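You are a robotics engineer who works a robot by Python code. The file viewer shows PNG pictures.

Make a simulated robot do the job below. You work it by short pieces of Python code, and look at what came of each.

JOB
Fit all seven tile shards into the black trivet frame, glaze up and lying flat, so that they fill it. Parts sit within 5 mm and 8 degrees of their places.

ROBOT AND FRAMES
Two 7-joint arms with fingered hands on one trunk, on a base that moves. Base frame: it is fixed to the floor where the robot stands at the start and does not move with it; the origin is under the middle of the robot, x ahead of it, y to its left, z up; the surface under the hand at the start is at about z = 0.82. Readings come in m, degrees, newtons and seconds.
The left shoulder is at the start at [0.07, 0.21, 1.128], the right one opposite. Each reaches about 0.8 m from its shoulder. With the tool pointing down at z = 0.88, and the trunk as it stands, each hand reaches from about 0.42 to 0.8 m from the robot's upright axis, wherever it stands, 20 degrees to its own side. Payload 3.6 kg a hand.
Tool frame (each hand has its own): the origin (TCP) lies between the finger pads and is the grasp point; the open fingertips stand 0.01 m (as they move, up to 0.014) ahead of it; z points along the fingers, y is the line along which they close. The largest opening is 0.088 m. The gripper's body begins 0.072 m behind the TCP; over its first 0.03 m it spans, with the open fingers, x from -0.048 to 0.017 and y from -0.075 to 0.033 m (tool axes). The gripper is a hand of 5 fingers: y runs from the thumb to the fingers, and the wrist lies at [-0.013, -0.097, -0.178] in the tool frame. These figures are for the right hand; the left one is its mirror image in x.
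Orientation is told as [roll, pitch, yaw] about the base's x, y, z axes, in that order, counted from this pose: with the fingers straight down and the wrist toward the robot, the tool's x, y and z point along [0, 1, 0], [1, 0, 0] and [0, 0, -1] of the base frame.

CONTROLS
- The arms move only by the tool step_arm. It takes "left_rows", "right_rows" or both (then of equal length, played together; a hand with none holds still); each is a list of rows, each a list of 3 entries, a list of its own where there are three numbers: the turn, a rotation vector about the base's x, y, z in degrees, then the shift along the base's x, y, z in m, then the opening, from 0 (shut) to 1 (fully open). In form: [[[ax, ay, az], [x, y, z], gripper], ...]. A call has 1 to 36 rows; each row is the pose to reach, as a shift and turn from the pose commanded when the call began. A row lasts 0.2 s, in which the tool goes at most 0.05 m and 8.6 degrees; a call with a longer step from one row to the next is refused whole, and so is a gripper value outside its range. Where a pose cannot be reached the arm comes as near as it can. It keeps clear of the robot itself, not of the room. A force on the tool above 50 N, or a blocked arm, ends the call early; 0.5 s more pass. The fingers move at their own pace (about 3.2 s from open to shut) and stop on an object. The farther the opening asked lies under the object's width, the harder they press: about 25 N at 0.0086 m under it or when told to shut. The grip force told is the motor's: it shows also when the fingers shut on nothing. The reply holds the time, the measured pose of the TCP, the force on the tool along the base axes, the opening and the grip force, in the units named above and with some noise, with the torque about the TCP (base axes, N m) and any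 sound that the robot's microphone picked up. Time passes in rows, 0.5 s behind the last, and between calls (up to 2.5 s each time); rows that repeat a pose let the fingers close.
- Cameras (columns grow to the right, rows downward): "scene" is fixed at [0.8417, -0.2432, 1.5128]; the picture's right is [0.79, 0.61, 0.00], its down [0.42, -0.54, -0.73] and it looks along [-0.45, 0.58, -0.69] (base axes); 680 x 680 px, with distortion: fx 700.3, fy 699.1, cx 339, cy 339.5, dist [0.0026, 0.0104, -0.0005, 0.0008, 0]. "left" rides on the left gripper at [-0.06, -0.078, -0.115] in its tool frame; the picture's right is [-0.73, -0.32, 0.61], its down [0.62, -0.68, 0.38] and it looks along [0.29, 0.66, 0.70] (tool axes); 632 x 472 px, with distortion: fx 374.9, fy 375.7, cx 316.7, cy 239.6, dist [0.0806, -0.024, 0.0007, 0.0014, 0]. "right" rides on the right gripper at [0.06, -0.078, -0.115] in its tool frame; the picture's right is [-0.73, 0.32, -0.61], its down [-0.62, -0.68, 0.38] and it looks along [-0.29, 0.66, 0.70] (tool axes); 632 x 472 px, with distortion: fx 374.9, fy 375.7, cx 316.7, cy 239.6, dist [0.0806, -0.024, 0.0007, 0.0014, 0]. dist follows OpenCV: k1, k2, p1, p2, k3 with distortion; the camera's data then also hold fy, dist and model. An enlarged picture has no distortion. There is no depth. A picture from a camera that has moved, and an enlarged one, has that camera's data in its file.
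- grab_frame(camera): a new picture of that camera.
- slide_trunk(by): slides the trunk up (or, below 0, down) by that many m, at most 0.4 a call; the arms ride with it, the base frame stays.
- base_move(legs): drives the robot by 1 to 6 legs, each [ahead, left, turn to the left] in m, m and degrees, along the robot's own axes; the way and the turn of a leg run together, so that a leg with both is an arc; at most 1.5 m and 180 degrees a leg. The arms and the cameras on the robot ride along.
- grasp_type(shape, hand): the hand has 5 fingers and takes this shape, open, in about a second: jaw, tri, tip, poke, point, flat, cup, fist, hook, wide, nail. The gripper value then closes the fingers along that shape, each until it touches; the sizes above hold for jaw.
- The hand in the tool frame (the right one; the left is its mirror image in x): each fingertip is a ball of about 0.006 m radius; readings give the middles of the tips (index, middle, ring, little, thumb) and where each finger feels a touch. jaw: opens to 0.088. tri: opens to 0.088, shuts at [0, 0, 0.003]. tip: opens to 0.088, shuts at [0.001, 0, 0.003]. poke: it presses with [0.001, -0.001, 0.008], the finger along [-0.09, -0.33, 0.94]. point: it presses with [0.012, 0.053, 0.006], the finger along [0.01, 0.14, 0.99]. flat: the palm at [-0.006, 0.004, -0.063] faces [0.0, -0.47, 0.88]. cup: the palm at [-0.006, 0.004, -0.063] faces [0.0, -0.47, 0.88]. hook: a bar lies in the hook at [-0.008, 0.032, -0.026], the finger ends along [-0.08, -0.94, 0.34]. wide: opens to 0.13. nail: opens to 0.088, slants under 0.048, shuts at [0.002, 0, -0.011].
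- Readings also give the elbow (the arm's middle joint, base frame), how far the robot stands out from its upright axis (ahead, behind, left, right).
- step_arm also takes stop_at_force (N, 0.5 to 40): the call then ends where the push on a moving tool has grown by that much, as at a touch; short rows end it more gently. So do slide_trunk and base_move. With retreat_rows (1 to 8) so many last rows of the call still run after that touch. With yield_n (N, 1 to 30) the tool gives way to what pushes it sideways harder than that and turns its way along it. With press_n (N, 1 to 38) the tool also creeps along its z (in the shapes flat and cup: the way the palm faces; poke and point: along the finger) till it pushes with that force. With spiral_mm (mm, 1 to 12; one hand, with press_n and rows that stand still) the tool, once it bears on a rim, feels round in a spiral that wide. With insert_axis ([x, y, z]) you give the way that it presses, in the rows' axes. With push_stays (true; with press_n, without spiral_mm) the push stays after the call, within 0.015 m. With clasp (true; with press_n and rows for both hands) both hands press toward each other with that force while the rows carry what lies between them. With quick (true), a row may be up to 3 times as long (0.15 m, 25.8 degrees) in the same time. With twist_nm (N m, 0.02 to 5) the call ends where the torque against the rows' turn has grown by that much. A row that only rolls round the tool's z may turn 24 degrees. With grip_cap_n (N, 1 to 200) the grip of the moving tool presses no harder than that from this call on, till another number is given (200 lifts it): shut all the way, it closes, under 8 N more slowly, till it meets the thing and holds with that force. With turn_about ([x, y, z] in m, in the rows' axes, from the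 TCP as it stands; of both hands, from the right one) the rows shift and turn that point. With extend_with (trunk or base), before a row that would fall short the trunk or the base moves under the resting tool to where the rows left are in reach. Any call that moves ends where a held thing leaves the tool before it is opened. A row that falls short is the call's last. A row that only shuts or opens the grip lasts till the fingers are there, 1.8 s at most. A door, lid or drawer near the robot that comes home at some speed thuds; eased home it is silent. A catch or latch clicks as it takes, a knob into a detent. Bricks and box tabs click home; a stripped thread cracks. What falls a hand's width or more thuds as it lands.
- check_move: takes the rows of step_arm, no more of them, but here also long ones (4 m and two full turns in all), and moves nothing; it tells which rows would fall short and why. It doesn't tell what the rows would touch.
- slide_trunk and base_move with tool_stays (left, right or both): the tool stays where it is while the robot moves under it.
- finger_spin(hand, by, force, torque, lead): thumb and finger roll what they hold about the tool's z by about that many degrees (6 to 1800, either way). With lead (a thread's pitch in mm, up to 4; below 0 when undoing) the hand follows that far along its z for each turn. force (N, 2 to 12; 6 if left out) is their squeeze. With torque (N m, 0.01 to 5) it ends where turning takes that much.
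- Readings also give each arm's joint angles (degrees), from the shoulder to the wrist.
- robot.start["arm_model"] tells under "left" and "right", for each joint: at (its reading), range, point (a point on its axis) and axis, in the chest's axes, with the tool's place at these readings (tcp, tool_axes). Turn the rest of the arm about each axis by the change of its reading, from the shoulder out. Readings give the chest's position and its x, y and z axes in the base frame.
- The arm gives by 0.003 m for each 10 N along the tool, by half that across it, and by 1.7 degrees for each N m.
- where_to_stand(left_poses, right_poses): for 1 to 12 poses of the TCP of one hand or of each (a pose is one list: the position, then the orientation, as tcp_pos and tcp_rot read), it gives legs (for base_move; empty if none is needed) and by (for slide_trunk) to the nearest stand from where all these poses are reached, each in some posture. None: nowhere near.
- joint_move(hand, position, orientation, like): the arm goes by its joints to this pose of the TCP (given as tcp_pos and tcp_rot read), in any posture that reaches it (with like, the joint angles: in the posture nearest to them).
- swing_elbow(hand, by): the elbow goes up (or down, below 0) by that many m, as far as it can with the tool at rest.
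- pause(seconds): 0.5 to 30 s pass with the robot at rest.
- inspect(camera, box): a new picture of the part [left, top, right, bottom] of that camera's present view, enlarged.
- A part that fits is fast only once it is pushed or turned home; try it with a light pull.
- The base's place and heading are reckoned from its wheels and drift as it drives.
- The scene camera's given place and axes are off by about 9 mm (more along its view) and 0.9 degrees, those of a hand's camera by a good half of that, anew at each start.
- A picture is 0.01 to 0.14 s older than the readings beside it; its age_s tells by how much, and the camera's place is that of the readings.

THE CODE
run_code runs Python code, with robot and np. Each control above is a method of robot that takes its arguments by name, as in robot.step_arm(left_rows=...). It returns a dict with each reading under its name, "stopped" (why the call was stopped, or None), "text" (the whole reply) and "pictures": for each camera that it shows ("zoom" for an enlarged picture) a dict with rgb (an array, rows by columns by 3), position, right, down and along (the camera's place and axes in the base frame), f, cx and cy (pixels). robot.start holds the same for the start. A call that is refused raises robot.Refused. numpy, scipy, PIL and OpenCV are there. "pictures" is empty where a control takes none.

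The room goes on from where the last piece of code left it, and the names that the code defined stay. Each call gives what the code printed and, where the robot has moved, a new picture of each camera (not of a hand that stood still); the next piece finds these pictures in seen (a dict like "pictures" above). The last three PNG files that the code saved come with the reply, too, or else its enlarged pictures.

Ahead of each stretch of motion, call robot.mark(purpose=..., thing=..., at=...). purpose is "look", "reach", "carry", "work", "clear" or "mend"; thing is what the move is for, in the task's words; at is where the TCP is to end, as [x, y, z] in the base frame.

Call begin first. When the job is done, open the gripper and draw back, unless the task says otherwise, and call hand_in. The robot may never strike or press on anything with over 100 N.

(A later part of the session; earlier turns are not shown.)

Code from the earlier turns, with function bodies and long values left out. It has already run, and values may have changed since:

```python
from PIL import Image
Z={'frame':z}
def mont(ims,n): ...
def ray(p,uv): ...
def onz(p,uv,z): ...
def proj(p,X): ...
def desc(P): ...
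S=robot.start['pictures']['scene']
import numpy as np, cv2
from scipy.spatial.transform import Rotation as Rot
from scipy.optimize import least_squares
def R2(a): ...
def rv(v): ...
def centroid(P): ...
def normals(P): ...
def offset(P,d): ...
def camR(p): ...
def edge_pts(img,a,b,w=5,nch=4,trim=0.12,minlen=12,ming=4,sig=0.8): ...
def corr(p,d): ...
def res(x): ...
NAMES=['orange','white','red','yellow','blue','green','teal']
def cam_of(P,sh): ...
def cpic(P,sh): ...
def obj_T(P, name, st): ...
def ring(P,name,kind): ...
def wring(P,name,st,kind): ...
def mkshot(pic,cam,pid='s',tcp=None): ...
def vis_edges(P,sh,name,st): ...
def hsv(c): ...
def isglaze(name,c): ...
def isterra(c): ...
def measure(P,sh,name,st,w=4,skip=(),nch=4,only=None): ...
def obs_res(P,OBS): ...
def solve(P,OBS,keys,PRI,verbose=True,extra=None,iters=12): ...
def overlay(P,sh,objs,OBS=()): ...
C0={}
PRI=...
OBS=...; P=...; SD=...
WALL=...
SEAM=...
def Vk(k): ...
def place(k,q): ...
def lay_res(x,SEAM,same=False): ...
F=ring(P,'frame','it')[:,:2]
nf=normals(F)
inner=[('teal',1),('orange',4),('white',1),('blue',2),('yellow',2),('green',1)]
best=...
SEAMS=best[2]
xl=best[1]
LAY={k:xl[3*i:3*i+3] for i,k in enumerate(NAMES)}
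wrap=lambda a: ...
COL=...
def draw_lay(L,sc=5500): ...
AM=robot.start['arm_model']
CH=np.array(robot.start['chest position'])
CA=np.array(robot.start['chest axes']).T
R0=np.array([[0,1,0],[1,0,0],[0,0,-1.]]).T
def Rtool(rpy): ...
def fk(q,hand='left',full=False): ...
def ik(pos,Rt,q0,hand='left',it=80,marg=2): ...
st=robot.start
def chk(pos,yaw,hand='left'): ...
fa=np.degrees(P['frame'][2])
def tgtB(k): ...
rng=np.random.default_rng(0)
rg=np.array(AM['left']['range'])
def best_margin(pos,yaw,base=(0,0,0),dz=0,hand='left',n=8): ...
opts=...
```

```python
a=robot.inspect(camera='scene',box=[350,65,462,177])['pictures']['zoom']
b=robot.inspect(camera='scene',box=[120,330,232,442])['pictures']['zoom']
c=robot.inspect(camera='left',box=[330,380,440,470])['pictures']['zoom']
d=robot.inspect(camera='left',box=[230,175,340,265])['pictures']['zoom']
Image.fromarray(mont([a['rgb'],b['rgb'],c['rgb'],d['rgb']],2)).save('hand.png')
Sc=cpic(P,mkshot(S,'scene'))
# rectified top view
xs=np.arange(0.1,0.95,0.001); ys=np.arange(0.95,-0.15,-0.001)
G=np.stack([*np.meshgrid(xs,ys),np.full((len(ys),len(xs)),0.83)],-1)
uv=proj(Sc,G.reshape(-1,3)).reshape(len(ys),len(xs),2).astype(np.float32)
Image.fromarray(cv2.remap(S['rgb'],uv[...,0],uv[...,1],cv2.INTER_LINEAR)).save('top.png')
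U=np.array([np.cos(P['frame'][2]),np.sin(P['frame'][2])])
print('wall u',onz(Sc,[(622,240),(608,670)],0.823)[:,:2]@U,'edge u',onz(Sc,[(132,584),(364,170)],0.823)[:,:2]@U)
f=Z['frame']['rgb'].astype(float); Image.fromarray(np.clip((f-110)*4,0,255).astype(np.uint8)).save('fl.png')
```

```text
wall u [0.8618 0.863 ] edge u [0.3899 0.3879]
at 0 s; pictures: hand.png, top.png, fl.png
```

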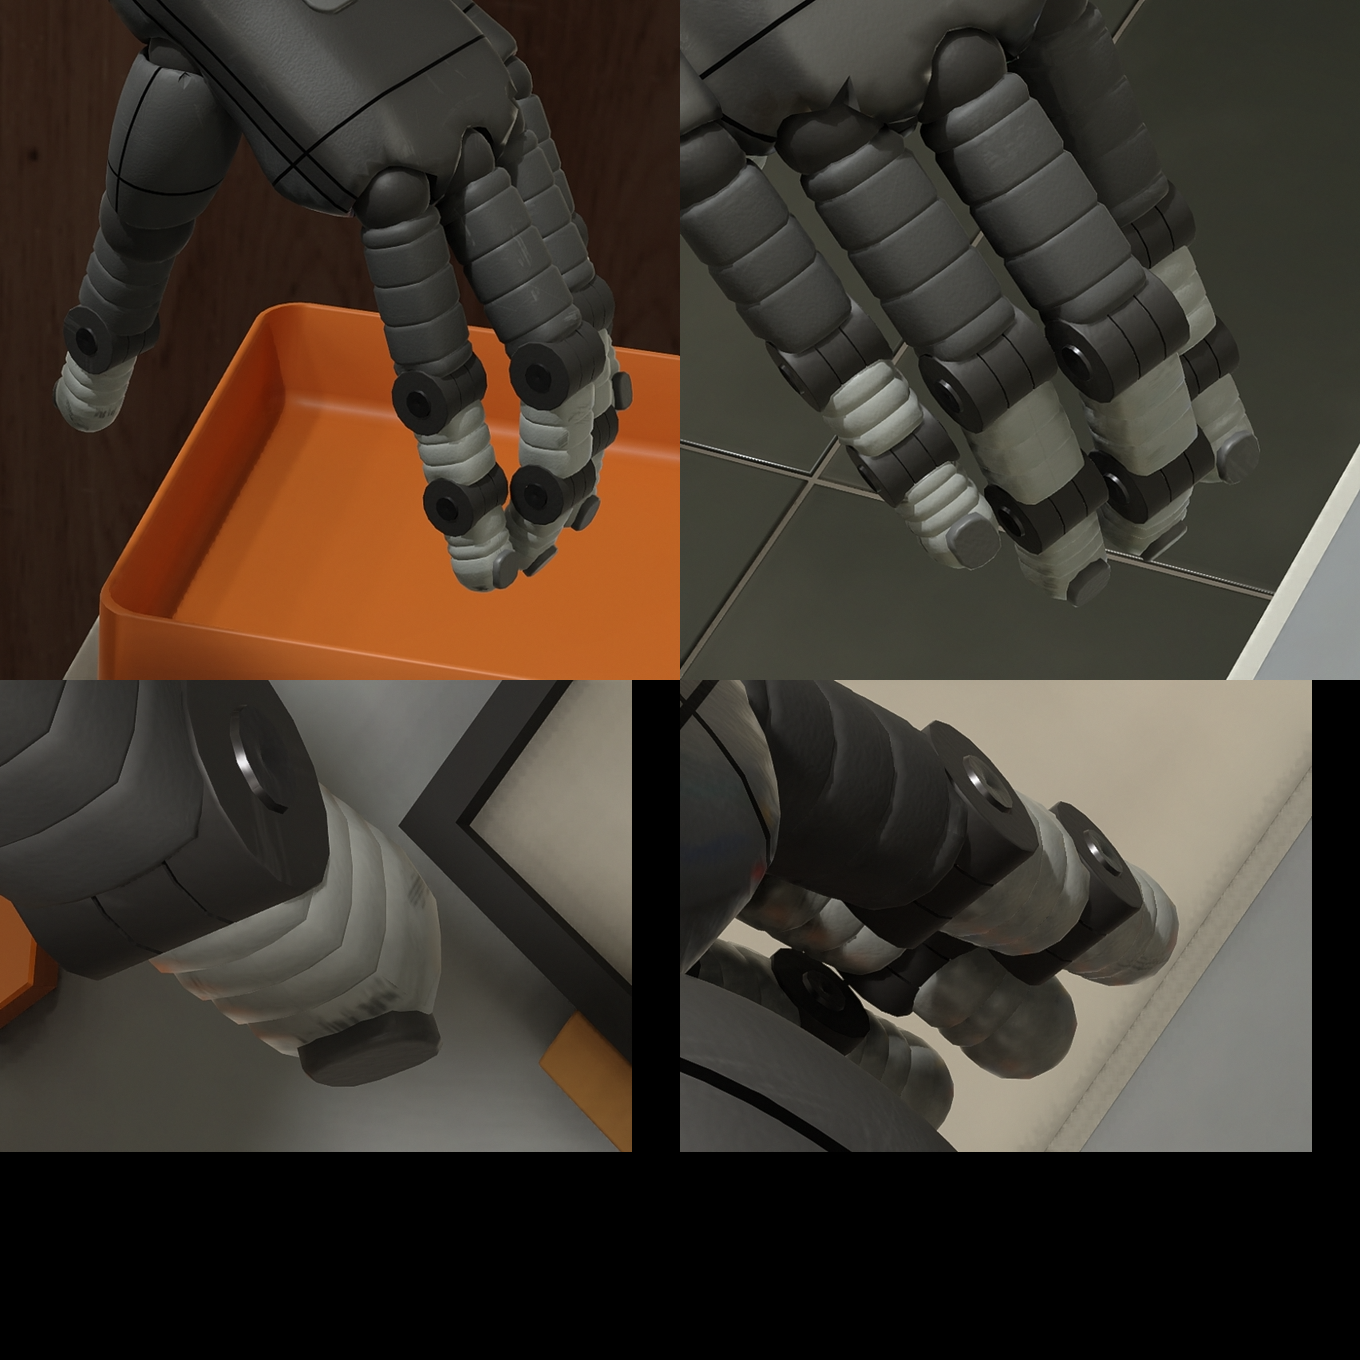

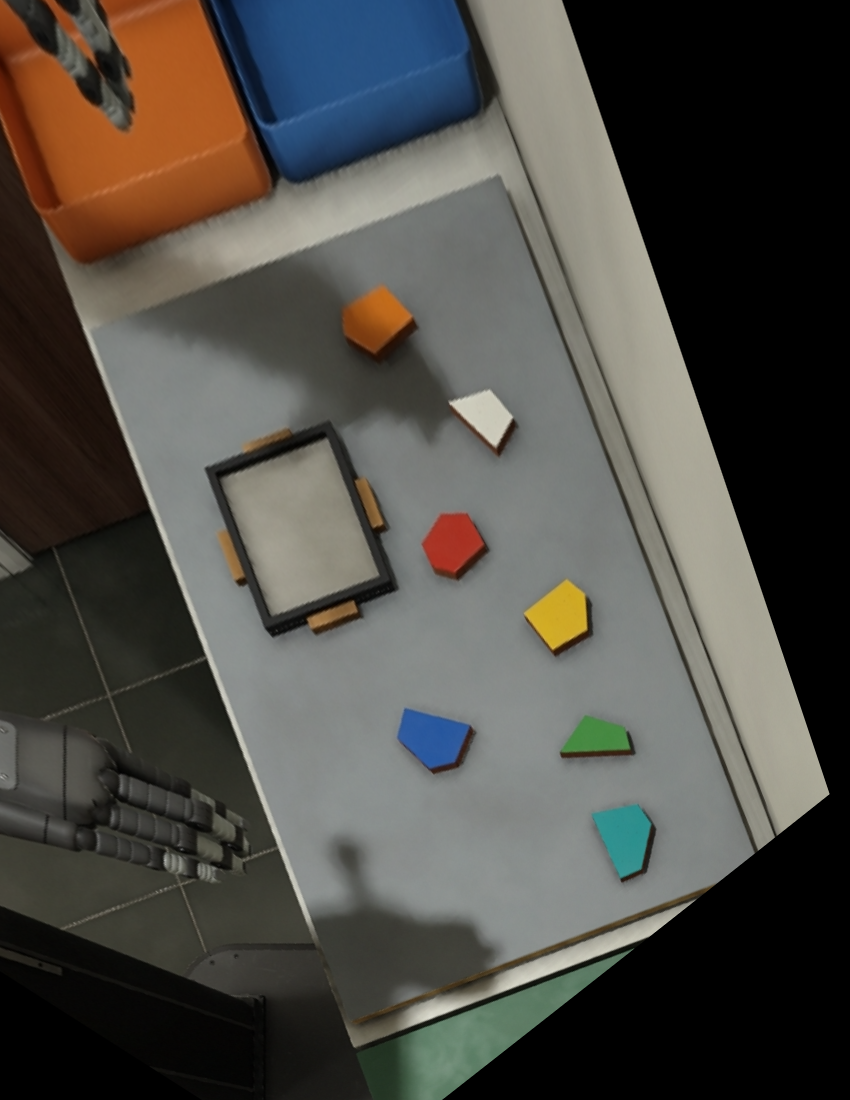

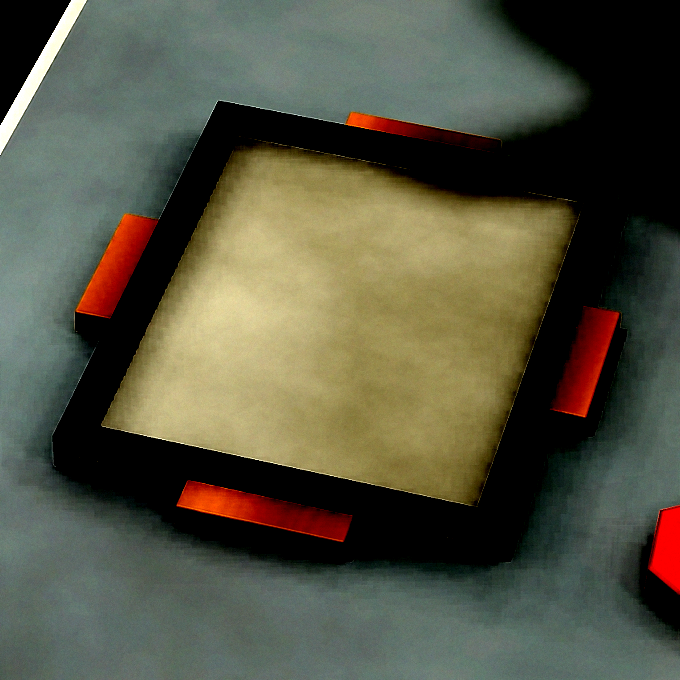

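```python
Vv=np.array([-U[1],U[0]])
opts=[('teal',-86,0),('teal',10,96),('orange',23,-90),('white',20,-6),('blue',-43,-8),('yellow',30,-78),('green',-108,0),('red',6,53)]
for du,dv,dz in [(0.05,-0.06,0),(0.05,-0.12,0),(0.06,-0.09,0.03)]:
    b=du*U+dv*Vv; base=(b[0],b[1],0)
    print(du,dv,base,dz)
    for k,pk,pl in opts:
        print('  ',k,pk,best_margin([*C0[k],0.843],pk+fa,base,dz),pl,best_margin([*tgtB(k),0.853],pl+fa,base,dz))
for u in (0.86,0.92,1.0,1.1):
    p=u*U+0.1*Vv
    print(u,robot.where_to_stand(left_poses=[[float(p[0]),float(p[1]),0.9,0,0,20.]])['text'])
print(robot.where_to_stand(left_poses=[[*map(float,C0['green']),0.843,0,0,-87.5]])['text'])
```

```text
0.05 -0.06 (np.float64(0.06792938955604985), np.float64(-0.038543456442597684), 0) 0
   teal -86 (20, [90, 24, -117, 48, 144, -48, -64]) 0 (10, [33, 103, -62, 133, 36, -48, 81])
   teal 10 (20, [97, 18, -124, 71, -114, 61, -82]) 96 (6, [-47, 141, 6, 115, 95, -68, 166])
   orange 23 (20, [32, 96, -58, 85, 65, -37, 54]) -90 (20, [59, 104, -83, 113, 128, -52, -81])
   white 20 (20, [32, 72, -35, 83, 47, -61, 52]) -6 (6, [56, 120, -92, 137, 36, -32, 66])
   blue -43 (20, [27, 65, -38, 122, 51, -61, 26]) -8 (15, [54, 121, -91, 127, 52, -22, 48])
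code8:25: RuntimeWarning: divide by zero encountered in scalar divide
  dq=np.degrees(dq); dq*=min(1,20/np.abs(dq).max()); q=np.clip(q+dq,lo,hi)
   yellow 30 (15, [104, 46, -132, 87, -119, 63, -74]) -78 (20, [60, 100, -84, 89, 136, -59, -88])
   green -108 (6, [85, 26, -115, 29, 151, -75, -97]) 0 (15, [36, 105, -65, 125, 42, -40, 73])
   red 6 (20, [32, 80, -46, 109, 44, -61, 65]) 53 (10, [-16, 113, -19, 132, 49, -71, 136])
0.05 -0.12 (np.float64(0.08906306710916238), np.float64(-0.09469831084612249), 0) 0
   teal -86 (20, [72, 35, -76, 56, 106, -61, -55]) 0 (15, [43, 110, -74, 128, 40, -37, 73])
   teal 10 (20, [100, 28, -127, 81, -118, 59, -80]) 96 (10, [-40, 130, -1, 115, 87, -71, 160])
   orange 23 (20, [36, 95, -63, 73, 81, -32, 35]) -90 (20, [65, 107, -90, 105, 133, -59, -92])
   white 20 (20, [27, 75, -31, 76, 54, -55, 43]) -6 (15, [58, 125, -95, 128, 52, -22, 46])
   blue -43 (20, [23, 79, -39, 122, 60, -48, 22]) -8 (20, [52, 123, -92, 117, 82, -14, 16])
   yellow 30 (15, [105, 55, -132, 89, 58, -60, 100]) -78 (20, [-31, 119, -39, 77, 19, 61, 46])
   green -108 (6, [89, 33, -124, 34, 158, -75, -103]) 0 (20, [42, 110, -74, 118, 50, -30, 62])
   red 6 (20, [23, 88, -41, 105, 50, -50, 61]) 53 (15, [13, 111, -48, 128, 45, -66, 124])
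0.06 -0.09 (np.float64(0.08785537073319358), np.float64(-0.06309860405217466), 0) 0.03
   teal -86 (20, [66, 30, -67, 54, 96, -61, -54]) 0 (10, [41, 104, -77, 130, 29, -42, 84])
   teal 10 (20, [94, 23, -123, 77, 59, -61, 102]) 96 (10, [-50, 131, 7, 116, -95, 71, -12])
   orange 23 (20, [34, 95, -66, 79, 69, -29, 50]) -90 (20, [63, 105, -93, 109, 131, -51, -90])
   white 20 (20, [26, 74, -35, 80, 49, -53, 52]) -6 (10, [64, 121, -105, 132, 33, -26, 62])
   blue -43 (20, [21, 71, -40, 122, 50, -51, 26]) -8 (20, [60, 120, -101, 121, 52, -17, 42])
   yellow 30 (15, [101, 50, -132, 89, -125, 60, -73]) -78 (20, [64, 99, -94, 84, 141, -59, -97])
   green -108 (10, [84, 31, -116, 35, 151, -71, -100]) 0 (20, [43, 106, -79, 122, 36, -34, 74])
   red 6 (20, [21, 83, -42, 108, 42, -53, 67]) 53 (10, [-1, 106, -38, 130, 40, -71, 132])
0.86 legs: [[0.15, 0.075, 0.0]]
by: 0.0
0.92 legs: [[0.225, 0.15, 0.0]]
by: 0.0
1.0 legs: [[0.3, 0.225, 0.0]]
by: 0.0
1.1 legs: [[0.3, 0.225, 0.0]]
by: 0.0
legs: [[0.15, 0.0, 0.0], [0.0, 0.0, -15.0]]
by: 0.0
at 0 s; pictures: scene
```

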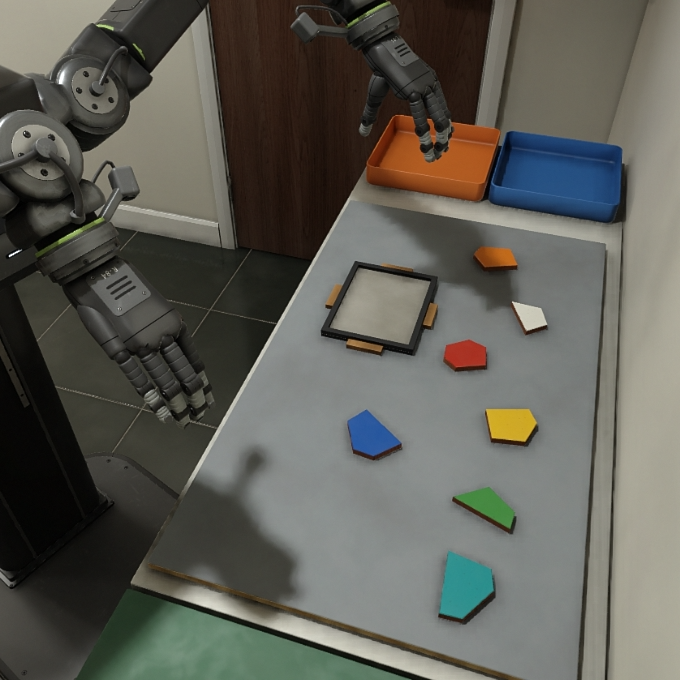

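```python
a=robot.inspect(camera='right',box=[0,380,240,472])['pictures']['zoom']
b=robot.inspect(camera='scene',box=[0,420,260,680])['pictures']['zoom']
g=lambda im:(255*(im/255.)**0.6).astype(np.uint8)
Image.fromarray(mont([g(a['rgb']),g(b['rgb'])],2)).save('under.png')
```

```text
at 0 s; pictures: under.png
```

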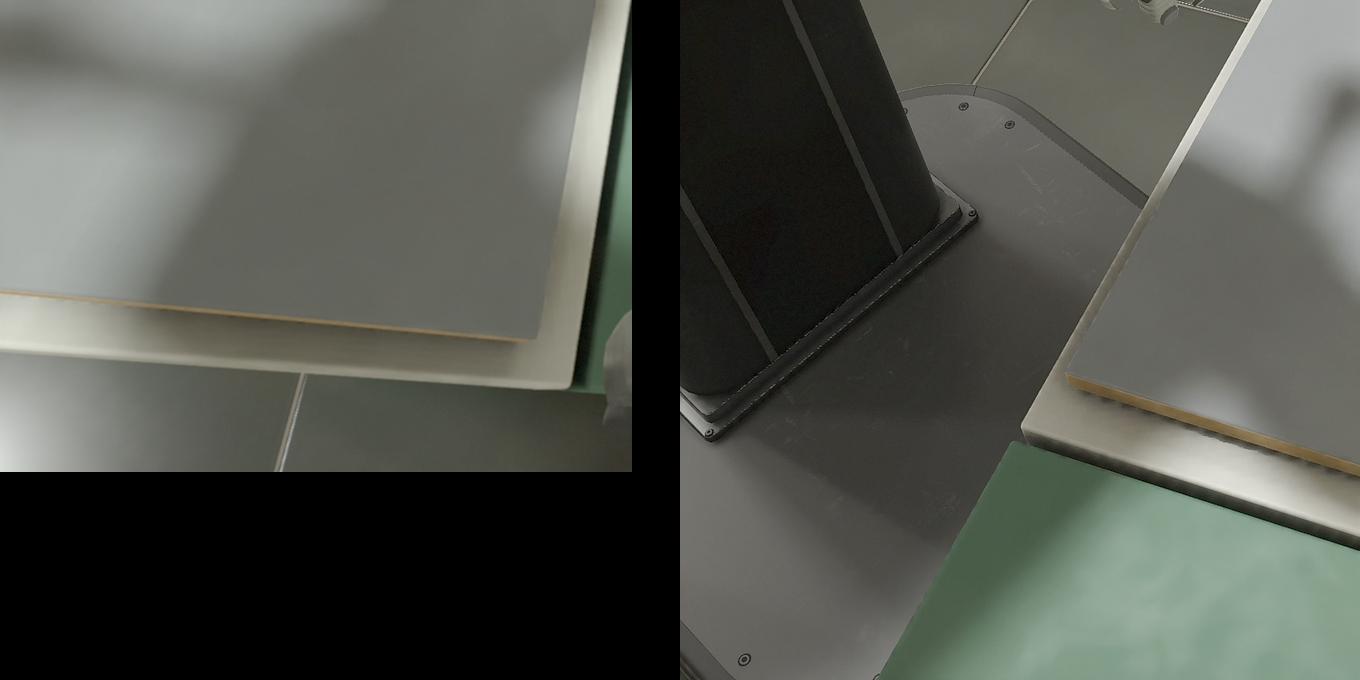

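```python
bq=cpic(P,mkshot(b,'scene'))
for z in (0.25,0.3,0.35):
    print(z,onz(bq,np.array([(973,213),(710,432),(904,111),(963,106),(1010,125),(744,659),(877,677),(1145,197),(905,90)])-[680,0],z)[:,:2].round(3).tolist())
aq=cpic(P,mkshot(a,'right'))
print(onz(aq,[(5,352),(560,388)],0.82)[:,:2]@U,onz(aq,[(5,352),(560,388)],0.0)[:,:2]@U,onz(aq,[(5,352),(560,388)],0.0)[:,:2]@Vv,onz(aq,[(570,388)],0.82))
```

```text
0.25 [[-0.046, 0.122], [-0.046, -0.115], [-0.171, 0.151], [-0.137, 0.185], [-0.09, 0.196], [0.112, -0.194], [0.191, -0.146], [0.051, 0.218], [-0.189, 0.165]]
0.3 [[-0.01, 0.108], [-0.011, -0.12], [-0.131, 0.135], [-0.098, 0.168], [-0.053, 0.179], [0.141, -0.196], [0.217, -0.15], [0.082, 0.199], [-0.148, 0.149]]
0.35 [[0.025, 0.093], [0.024, -0.125], [-0.091, 0.119], [-0.059, 0.151], [-0.016, 0.162], [0.17, -0.198], [0.242, -0.154], [0.114, 0.181], [-0.107, 0.132]]
[0.3814 0.3824] [0.4013 0.4045] [-0.1091 -0.5972] [[ 0.4437 -0.0928  0.82  ]]
at 0 s; pictures: none, as the robot has not moved
```

```python
LOG=[]
def show(r):
    global st
    st=r; LOG.append({k:v for k,v in r.items() if k!='pictures'})
    print('\n'.join(l for l in r['text'].split('\n') if not l.startswith(('right_','stands','chest axes'))))
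robot.mark(purpose='reach',thing='blue tile shard',at=[float(C0['blue'][0]),float(C0['blue'][1]),0.845])
r=robot.base_move(legs=[[0.088,-0.063,0]]); show(r)
r=robot.grasp_type(shape='tri',hand='left'); show(r)
```

```text
time: 2.1
left_tcp_pos: [0.4939, 0.3567, 1.1004]
left_tcp_rot: [-0.1, 0.1, -0.1]
left_contact_force: [0.5, -0.1, 0.4]
left_wrist_torque: [-0.01, 0.01, 0.03]
left_grip_width: 0.0878
left_grip_force: 0.0
left_shape: jaw
left_fingertips: [[-0.005, 0.0483, 0.0027], [0.0084, 0.0497, 0.0032], [0.0227, 0.0498, 0.0006], [0.0354, 0.0483, -0.0155], [-0.0002, -0.0501, 0.0006]]
left_joint angles: [36.0, 114.3, -20.6, 118.0, 103.6, -60.6, 20.1]
left_elbow: [0.1079, 0.4323, 1.2394]
trunk travel left (down, up): [-0.663, 0.277]
robot x, y, heading: [0.0873, -0.0646, -0.2]
chest position: [0.0897, -0.0621, 1.1266]
time: 3.0
left_tcp_pos: [0.4934, 0.3567, 1.1006]
left_tcp_rot: [-0.1, 0.1, -0.1]
left_contact_force: [0.0, -0.2, 0.4]
left_wrist_torque: [-0.03, -0.05, -0.03]
left_grip_width: 0.0862
left_grip_force: 0.2
left_shape: tri
left_fingertips: [[-0.0066, 0.0495, 0.0026], [0.0068, 0.0502, 0.0027], [0.0212, -0.006, -0.0422], [0.0312, -0.0069, -0.0475], [-0.0002, -0.0501, 0.0006]]
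left_joint angles: [36.1, 114.3, -20.7, 118.0, 103.6, -60.6, 20.1]
left_elbow: [0.1079, 0.4323, 1.2394]
trunk travel left (down, up): [-0.663, 0.277]
robot x, y, heading: [0.0873, -0.0646, -0.2]
chest position: [0.0894, -0.0621, 1.1266]
at 3 s; pictures: scene, right, left
```

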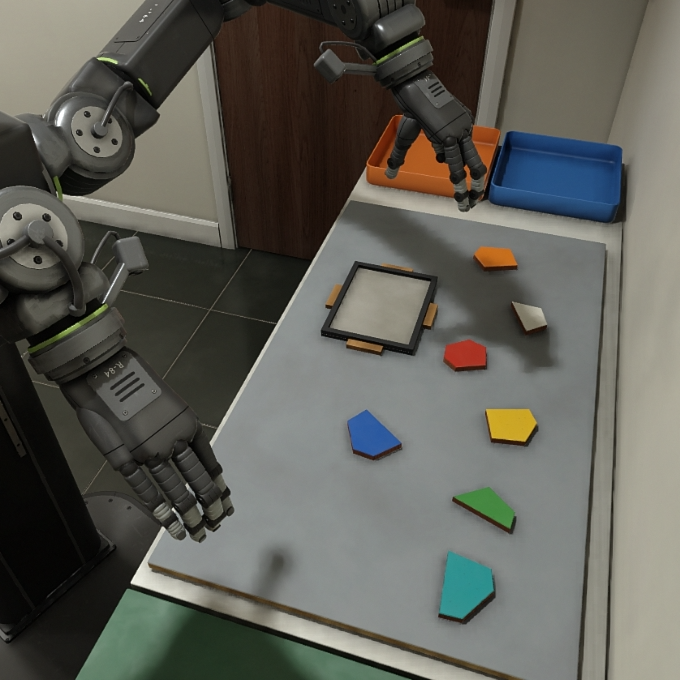

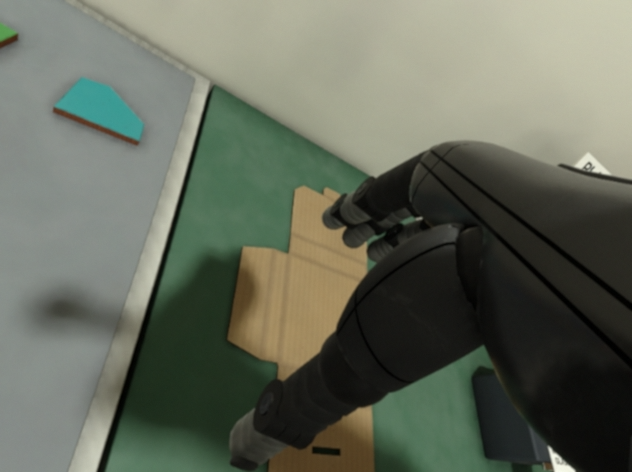

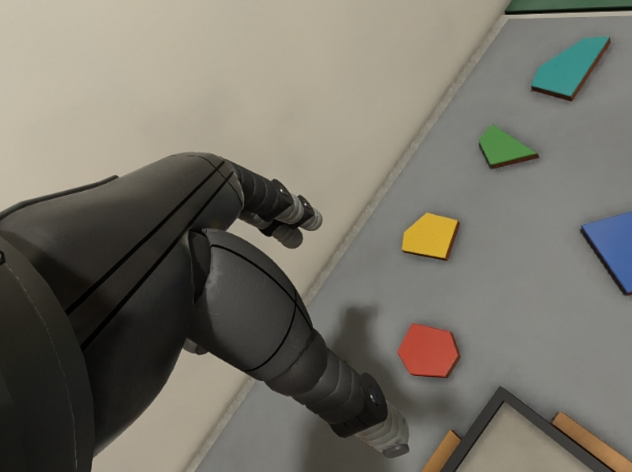

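```python
STATE={k:'0' for k in NAMES}; STATE['frame']='0'
OBS0=list(OBS); ALL=list(OBS0); POSES={}
P['n_L0']=np.zeros(6); P['n_R0']=np.zeros(6)
PRI['n_L0']=PRI['n_R0']=(0,[.002,.002,.0005,.0015,.0015,.004])
NS=[.0004]*3+[.0015]*3
def boxes_for(q,W,minh=40):
    if ((W-q['position'])@q['along']).min()<0.03: return None
    c=(W-q['position']); nx=c@q['right']/(c@q['along']); ny=c@q['down']/(c@q['along'])
    if np.abs(nx).min()>0.85 or np.abs(ny).min()>0.65 or np.hypot(nx,ny).max()>1.7: return None
    uv=proj(q,W); H,Wd=q['rgb'].shape[:2]
    lo=np.maximum(uv.min(0)-14,0); hi=np.minimum(uv.max(0)+14,[Wd,H])
    if (hi-lo).min()<30: return None
    return [int(lo[0]),int(lo[1]),int(hi[0]),int(hi[1])]
def snap(pid,names=None):
    full=robot.grab_frame(camera='left')['pictures']['left']; tcp=st['left_tcp_pos']
    P['n_'+pid]=np.zeros(6); PRI['n_'+pid]=(0,NS)
    s0=mkshot(full,'left',pid,tcp); q=cpic(P,s0); out=[]
    POSES[pid]=dict(sh=s0,tcp=np.array(tcp),rot=np.array(st['left_tcp_rot']),tips=np.array(st['left_fingertips']),q=st['left_joint angles'])
    for k in (names or STATE):
        if k=='frame':
            W=wring(P,k,'0','ot')
            for i in range(4):
                for t0,t1 in ((0,.5),(.5,1)):
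                    seg=W[i]+np.linspace(t0,t1,5)[:,None]*(W[(i+1)%4]-W[i])
                    bx=boxes_for(q,seg)
                    if bx: out.append((mkshot(robot.inspect(camera='left',box=bx)['pictures']['zoom'],'left',pid,tcp),k,'0'))
        elif STATE[k] is not None:
            bx=boxes_for(q,wring(P,k,STATE[k],'s'))
            if bx: out.append((mkshot(robot.inspect(camera='left',box=bx)['pictures']['zoom'],'left',pid,tcp),k,STATE[k]))
    POSES[pid]['shots']=out
    return out
def meas_all(P,shots,w):
    o=[]
    for sh,k,s_ in shots: o+=measure(P,sh,k,s_,w=w,nch=12 if k=='frame' else 4)
    return o
def prune(P,o,th=4):
    out=[]
    for ob,r in zip(o,obs_res(P,o)):
        m=np.abs(r)<th
        if m.any(): ob=dict(ob); ob['uv']=ob['uv'][m]; ob['r']=ob['r'][m]; out.append(ob)
    return out
def register(pid,extra_keys=(),ws=(14,7,3),shots=None):
    shots=shots or POSES[pid]['shots']; Q=P; pr=dict(PRI); pr['n_'+pid]=(0,[.003]*3+[.006]*3)
    for w in ws:
        o=meas_all(Q,shots,w); Q,_=solve(Q,o,['n_'+pid,*extra_keys],pr,verbose=(w==ws[-1]))
    print('n',Q['n_'+pid][:3]*1000,np.degrees(Q['n_'+pid][3:]))
    ims=[overlay(Q,sh,[(k,s_)],o) for sh,k,s_ in shots]
    m=mont(ims,3); Image.fromarray(m).save('reg_%s.png'%pid)
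    return Q,prune(Q,o)
def gsolve():
    global P,SD
    P,SD=solve(P,ALL,P.keys(),PRI,iters=6,extra=EXTRA)
    for k in ('c_left','z0','h','fh','frame','fd'): print(k,P[k],SD[k])
EXTRA=None
snap('L1'); Q,o=register('L1'); ALL+=o; gsolve()
for pic,rr in ((robot.start['pictures']['left'],robot.start),(POSES['L1']['sh']['pic'],st)):
    Rt=Rtool(rr['left_tcp_rot']); print(Rt.T@(pic['position']-rr['left_tcp_pos']),(Rt.T@camR(pic)).T.ravel())
```

```text
n 137 median|r| 0.70 outl 2
n [-1.7497 -1.1265  0.3046] [ 0.0277 -0.0643  0.0006]
n 654 median|r| 0.37 outl 11
c_left [-0.004   0.0009 -0.004   0.0042  0.0004 -0.0017] [0.0022 0.0024 0.0021 0.0023 0.0017 0.0025]
z0 [0.8287] [0.0036]
h [0.0089 0.0009 0.0008] [0.0001 0.0001 0.0003]
fh [0.0053 0.0112] [0.0002 0.0001]
frame [0.4057 0.4157 0.3599] [0.0024 0.003  0.0034]
fd [0.0581 0.0763 0.0082] [0.0004 0.0006 0.0001]
[-0.06   -0.0804 -0.1142] [-0.7259 -0.32    0.6088  0.623  -0.6809  0.385   0.2913  0.6588  0.6936]
[-0.0584 -0.0786 -0.1136] [-0.7264 -0.3218  0.6074  0.6234 -0.6804  0.3851  0.2894  0.6584  0.6948]
at 3 s; pictures: reg_L1.png
```

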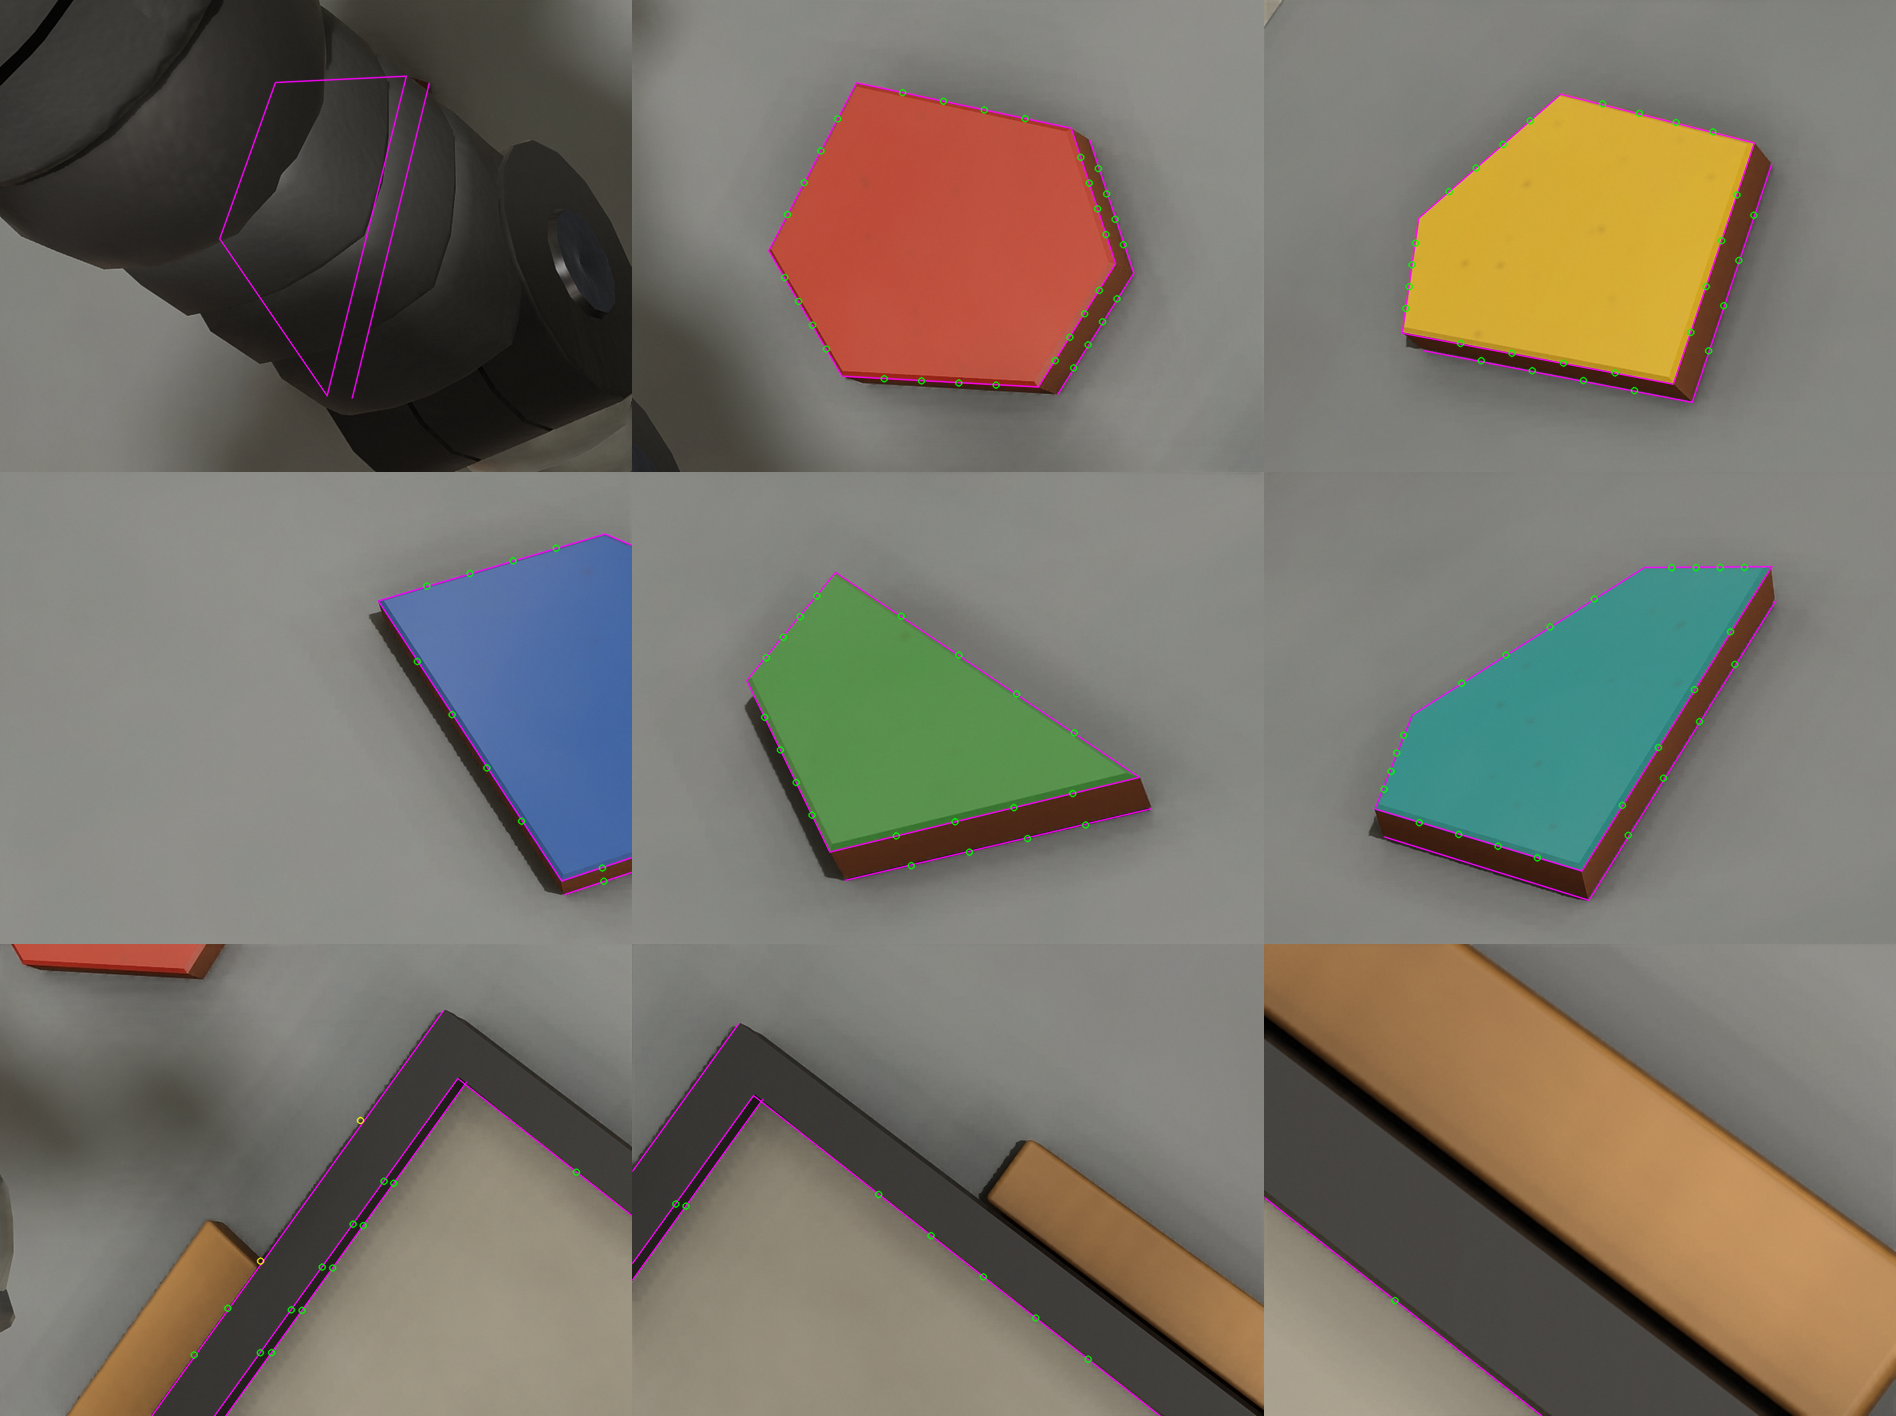

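```python
def grasp(k,i_f,i_t,t):
    V=Vk(k); n=normals(V); a,b=V[i_f],V[(i_f+1)%len(V)]; L=np.linalg.norm(b-a); e=(b-a)/L
    s=np.clip((centroid(V)-a)@e,0.0115,L-0.0115) if t is None else t
    pf=a+e*s; y=n[i_f]
    d=((pf-V[i_t])@n[i_t]-0.006)/(y@n[i_t]); th=pf-y*d; fg=pf+y*0.006
    a2,b2=V[i_t],V[(i_t+1)%len(V)]; L2=np.linalg.norm(b2-a2)
    return dict(c=(th+fg)/2,yaw=np.degrees(np.arctan2(y[1],y[0])),w=d-0.006,s=s,L=L,s2=(th-a2)@(b2-a2)/L2,L2=L2,off=(centroid(V)-pf)@e,tips=np.array([fg+e*0.0067,fg-e*0.0067,th]))
GD={'blue':(1,4,None),'yellow':(1,4,None),'teal':(3,0,None),'orange':(1,3,None),'white':(1,3,None),'green':(3,1,None),'red':(4,1,None)}
GR={k:grasp(k,*GD[k]) for k in GD}
def showgr():
    im,T=draw_lay(LAY,4800)
    for k,g in GR.items():
        print(k,{a:np.round(b,4) for a,b in g.items() if a!='tips'},'place yaw',round(wrap(g['yaw']+180+np.degrees(LAY[k][2]+P['frame'][2])),1))
        for t in g['tips']@R2(LAY[k][2]).T+LAY[k][:2]:
            cv2.circle(im,tuple(T(t).astype(int)),29,(0,0,0),5); cv2.circle(im,tuple(T(t).astype(int)),29,COL[k],2)
    Image.fromarray(im).save('gr.png')
showgr()
```

```text
blue {'c': array([-0.0004,  0.0015]), 'yaw': np.float64(-22.3919), 'w': np.float64(0.0644), 's': np.float64(0.0259), 'L': np.float64(0.0398), 's2': np.float64(0.0145), 'L2': np.float64(0.0304), 'off': np.float64(-0.0)} place yaw 12.8
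yellow {'c': array([-0.0003,  0.0065]), 'yaw': np.float64(50.872), 'w': np.float64(0.0586), 's': np.float64(0.0122), 'L': np.float64(0.0237), 's2': np.float64(0.0205), 'L2': np.float64(0.0464), 'off': np.float64(0.0049)} place yaw -56.9
teal {'c': array([-0.0057, -0.0055]), 'yaw': np.float64(-65.925), 'w': np.float64(0.0681), 's': np.float64(0.0115), 'L': np.float64(0.023), 's2': np.float64(0.0105), 'L2': np.float64(0.047), 'off': np.float64(-0.0094)} place yaw 20.6
orange {'c': array([0.0009, 0.0037]), 'yaw': np.float64(43.2563), 'w': np.float64(0.0594), 's': np.float64(0.019), 'L': np.float64(0.0435), 's2': np.float64(0.027), 'L2': np.float64(0.0353), 'off': np.float64(0.0)} place yaw -69.4
white {'c': array([0.0031, 0.0044]), 'yaw': np.float64(39.98), 'w': np.float64(0.0366), 's': np.float64(0.016), 'L': np.float64(0.0353), 's2': np.float64(0.033), 'L2': np.float64(0.0653), 'off': np.float64(0.0)} place yaw 14.2
green {'c': array([0.002 , 0.0032]), 'yaw': np.float64(-87.5159), 'w': np.float64(0.0326), 's': np.float64(0.0329), 'L': np.float64(0.0706), 's2': np.float64(0.0095), 'L2': np.float64(0.0411), 'off': np.float64(0.0)} place yaw 20.6
red {'c': array([0.0014, 0.001 ]), 'yaw': np.float64(-156.0575), 'w': np.float64(0.0558), 's': np.float64(0.0129), 'L': np.float64(0.0244), 's2': np.float64(0.0218), 'L2': np.float64(0.035), 'off': np.float64(0.0012)} place yaw -109.2
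at 3 s; pictures: gr.png
```

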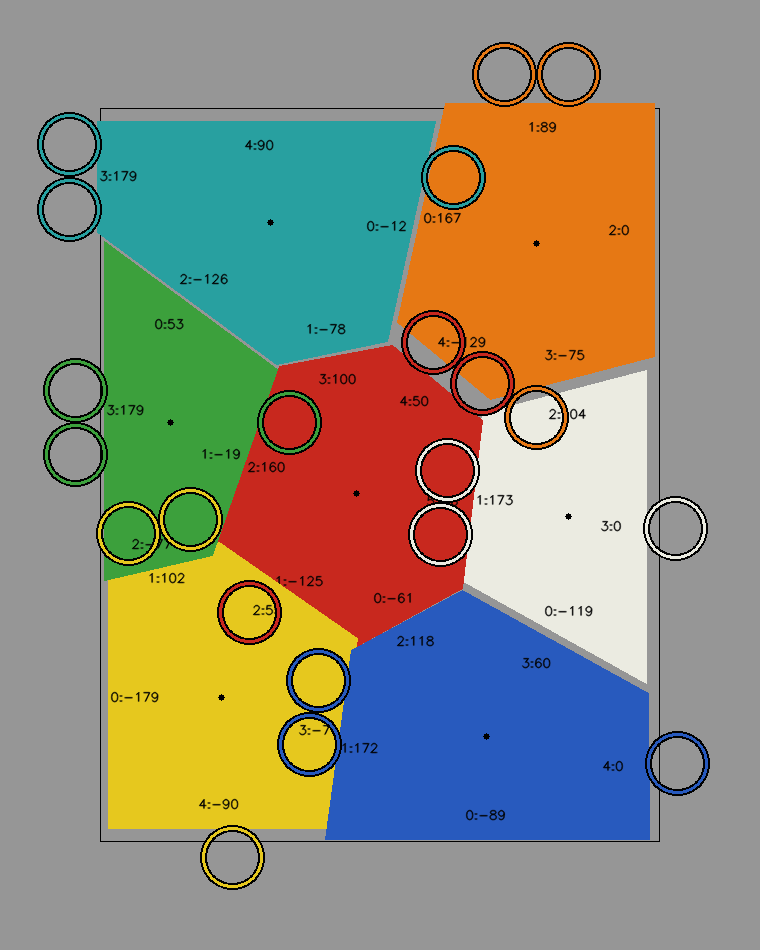

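```python
GD['red']=(1,4,None); GD['green']=(3,1,0.029)
def relay():
    global LAY,GR,xl
    s=least_squares(lay_res,xl,args=(SEAMS,)); xl=s.x
    LAY={k:xl[3*i:3*i+3] for i,k in enumerate(NAMES)}; GR={k:grasp(k,*GD[k]) for k in GD}
    print('gaps',xl[21:]*1000,'rms',np.sqrt(np.mean(s.fun**2)).round(3))
relay()
def path(wps,g1,g0=None,vmax=0.04,wmax=7.5,n=None,gspan=(0,1),yspan=(0,1),p0=None,y0=None,yaw=None,blend=0.03):
    # rounded polyline through wps, eased; the turn and the opening run on the way
    p0=np.array(st['left_tcp_pos']) if p0 is None else np.array(p0); y0=st['left_tcp_rot'][2] if y0 is None else y0
    yaw=y0 if yaw is None else yaw; g0=g1 if g0 is None else g0
    W=[p0]+[np.array(w,float) for w in wps]; pts=[W[0]]
    for i in range(1,len(W)-1):
        a,b=W[i-1]-W[i],W[i+1]-W[i]; la,lb=np.linalg.norm(a),np.linalg.norm(b)
        A=W[i]+a/la*min(blend,la*(0.7 if i==1 else 0.5)); B=W[i]+b/lb*min(blend,lb*(0.7 if i==len(W)-2 else 0.5))
        for t in np.linspace(0,1,12): pts.append((1-t)**2*A+2*t*(1-t)*W[i]+t*t*B)
    pts=np.array(pts+[W[-1]]); s=np.r_[0,np.cumsum(np.linalg.norm(np.diff(pts,axis=0),axis=1))]+np.arange(len(pts))*1e-12
    for N in range(n or 3,37):
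        t=np.arange(0,N+1)/N; v=np.minimum(1,np.minimum(t[1:]-0.5/N,1-t[1:]+0.5/N)/0.3); e=np.r_[0,np.cumsum(v)/v.sum()]
        X=np.stack([np.interp(e*s[-1],s,pts[:,j]) for j in range(3)],1)
        Y=(yaw-y0)*np.clip((e-yspan[0])/(yspan[1]-yspan[0]),0,1); G=g0+(g1-g0)*np.clip((e-gspan[0])/(gspan[1]-gspan[0]),0,1)
        if np.linalg.norm(np.diff(X,axis=0),axis=1).max()<=vmax and np.abs(np.diff(Y)).max()<=wmax: break
    return [[[0,0,float(Y[i])],(X[i]-p0).tolist(),float(G[i])] for i in range(1,N+1)]
def go(rows,**kw):
    t=robot.check_move(left_rows=rows)['text']
    if not t.startswith('every row'): print('NOT MOVED',t); return None
    r=robot.step_arm(left_rows=rows,**kw); print('rows',len(rows),'stopped',r['stopped']); show(r); return r
k='blue'; g=GR[k]; pk=C0[k]+g['c']
robot.mark(purpose='reach',thing='blue tile shard',at=[float(pk[0]),float(pk[1]),0.842])
GO=(g['w']+0.011)/0.088
rows=path([[*pk,0.93],[*pk,0.875]],GO,1.0,yaw=g['yaw'],blend=0.05)
go(rows)
```

```text
gaps [0.5458 1.467 ] rms 0.087
rows 11 stopped None
time: 5.8
left_tcp_pos: [0.5364, 0.2082, 0.8731]
left_tcp_rot: [0.2, 0.2, -22.5]
left_contact_force: [0.4, 0.0, -0.1]
left_wrist_torque: [0.03, -0.04, 0.03]
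left_grip_width: 0.0758
left_grip_force: 0.0
left_shape: tri
left_fingertips: [[-0.0068, 0.0443, 0.0037], [0.007, 0.0442, 0.0031], [0.021, -0.0063, -0.0454], [0.0307, -0.007, -0.0516], [-0.0003, -0.044, 0.0029]]
left_joint angles: [16.9, 70.3, -23.2, 126.7, 58.1, -62.5, 22.5]
left_elbow: [0.215, 0.4309, 1.027]
left joints allow a turn about the tool's z of: [130.0, -30.0]
trunk travel left (down, up): [-0.663, 0.277]
robot x, y, heading: [0.0873, -0.0646, -0.2]
chest position: [0.0895, -0.0625, 1.1284]
at 6 s; pictures: scene, left
```

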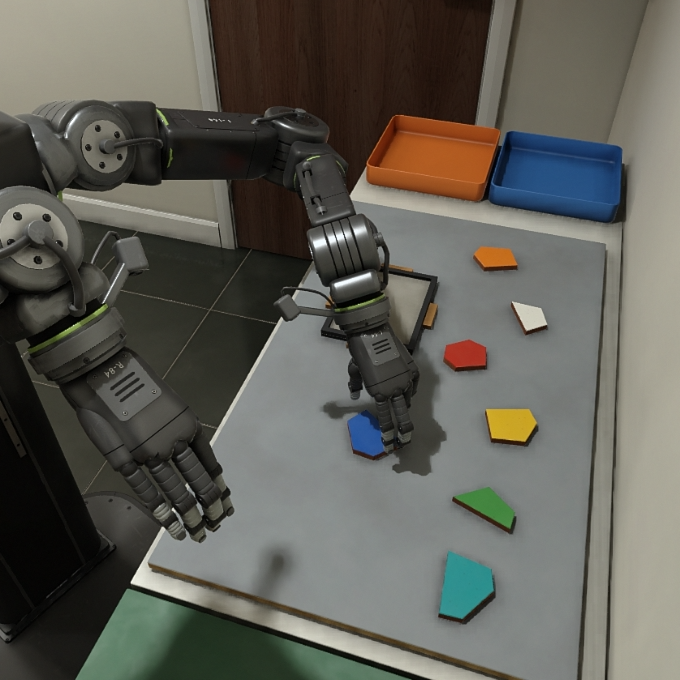

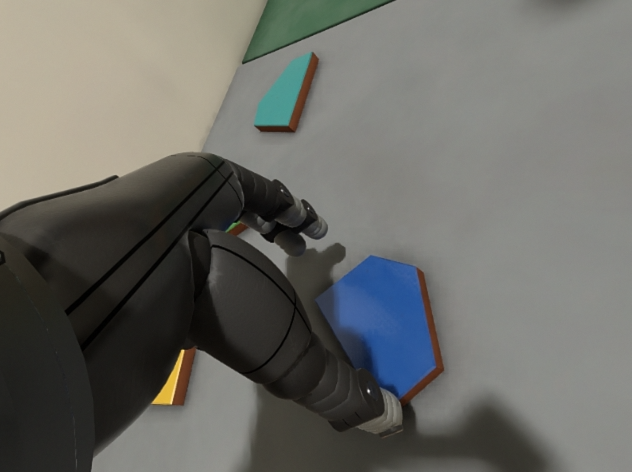

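```python
print(pk)
snap('L2',['blue','teal','yellow']); Q,o=register('L2',ws=(25,14,7,3))
pic=POSES['L2']['sh']['pic']; Rt=Rtool(st['left_tcp_rot']); print(Rt.T@(pic['position']-st['left_tcp_pos']),(Rt.T@camR(pic)).T.ravel())
print(seen['left']['position'],pic['position'])
RM=np.array([[-0.7262,-0.321,0.608],[0.6232,-0.6806,0.385],[0.2903,0.6586,0.6942]]).T; u_,_,vt=np.linalg.svd(RM); RM=u_@vt; TM=np.array([-0.06,-0.078,-0.115])
def tool_of(P,pid):
    R,t=cam_of(P,POSES[pid]['sh']); d=P['c_left']; Rn=R@rv(d[3:]).T; tn=t-Rn@d[:3]
    Rt=Rn@RM.T; return Rt,tn-Rt@TM
def rpy(Rt): return Rot.from_matrix(Rt@R0.T).as_euler('xyz',degrees=True)
def tipview(Q,pid,fn='tips.png'):
    Rt,t=tool_of(Q,pid); tips=POSES[pid]['tips'][[0,1,4]]@Rt.T+t; ims=[]; shs=[]
    for cam,s0,hs in (('left',POSES[pid]['sh'],45),('scene',mkshot(S,'scene'),56)):
        q=cpic(Q,s0)
        for grp in ([[0,1],[2]] if cam=='left' else [[0,1,2]]):
            u,v=proj(q,tips[grp].mean(0))[0]
            z=robot.inspect(camera=cam,box=[int(u-hs),int(v-hs),int(u+hs),int(v+hs)])['pictures']['zoom']
            sh=mkshot(z,cam,pid if cam=='left' else 's',POSES[pid]['tcp']); sh['R'],sh['t']=s0['R'],s0['t']; qq=cpic(Q,sh); im=np.ascontiguousarray(z['rgb']).copy(); shs.append(sh)
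            for X in tips[grp]:
                d=X-qq['position']; d/=np.linalg.norm(d); a=np.cross(d,[0,0,1]); a/=np.linalg.norm(a); b=np.cross(d,a)
                for th in np.linspace(0,2*np.pi,40): cv2.circle(im,tuple(np.round(proj(qq,X+0.006*(a*np.cos(th)+b*np.sin(th)))[0]).astype(int)),1,(255,0,255),-1)
            ims.append(im)
    Image.fromarray(mont(ims,3)).save(fn); return shs
print(tool_of(Q,'L2')[1],rpy(tool_of(Q,'L2')[0]))
TS2=tipview(Q,'L2'); o2=o
```

```text
[0.5361 0.2073]
n 58 median|r| 0.43 outl 0
n [ 0.9733  2.0868 -1.0723] [-0.1253 -0.0175  0.0204]
[-0.0593 -0.0792 -0.1146] [-0.727  -0.3222  0.6063  0.6229 -0.681   0.385   0.2888  0.6576  0.6958]
[0.4408 0.1832 0.9878] [0.4408 0.1832 0.9878]
[0.5363 0.2112 0.8714] [ -0.0063   0.2284 -22.5036]
at 6 s; pictures: reg_L2.png
```

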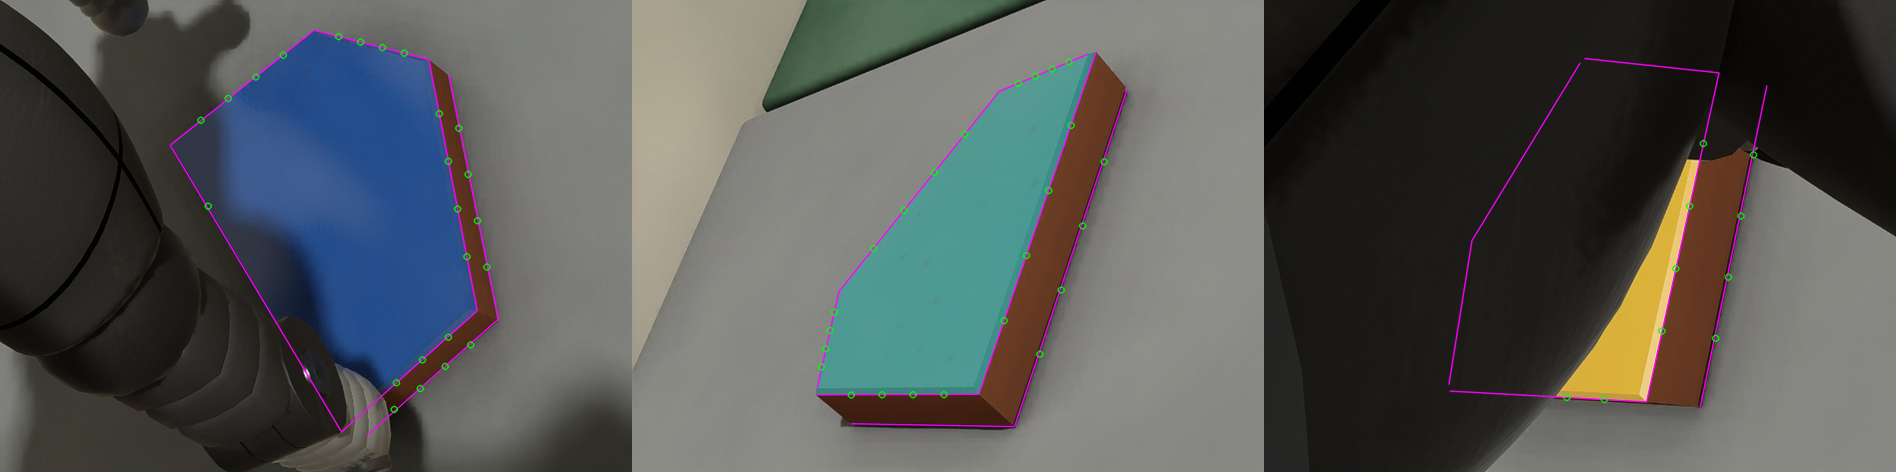

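```python
NS=[.0007]*3+[.0015]*3
for p_ in ('L1','L2'): PRI['n_'+p_]=(0,NS)
ALL+=o2; gsolve()
for p_ in ('L1','L2'): print(p_,tool_of(P,p_)[1],POSES[p_]['tcp'],rpy(tool_of(P,p_)[0]),POSES[p_]['rot'])
_mont=mont
def mont(ims,n):
    if max(i.shape[1] for i in ims)*n>1990: n-=1
    m=_mont(ims,n)
    if max(m.shape)>1990: f=1990/max(m.shape); m=cv2.resize(m,None,fx=f,fy=f,interpolation=cv2.INTER_AREA)
    return m
TS2=tipview(P,'L2')
```

```text
n 712 median|r| 0.35 outl 11
c_left [-0.0035  0.003  -0.0053  0.0048  0.0007 -0.0022] [0.0018 0.0018 0.0019 0.0021 0.0015 0.0023]
z0 [0.8293] [0.0024]
h [0.009  0.0009 0.0009] [0.     0.0001 0.0001]
fh [0.0053 0.0113] [0.0002 0.0001]
frame [0.4031 0.4153 0.3597] [0.0019 0.0019 0.0032]
fd [0.0581 0.0762 0.0082] [0.0002 0.0002 0.    ]
L1 [0.4924 0.3575 1.0996] [0.4934 0.3567 1.1006] [-0.101   0.1328 -0.1569] [-0.1  0.1 -0.1]
L2 [0.5356 0.2099 0.8721] [0.5364 0.2082 0.8731] [  0.0311   0.2336 -22.5162] [  0.2   0.2 -22.5]
at 6 s; pictures: tips.png
```

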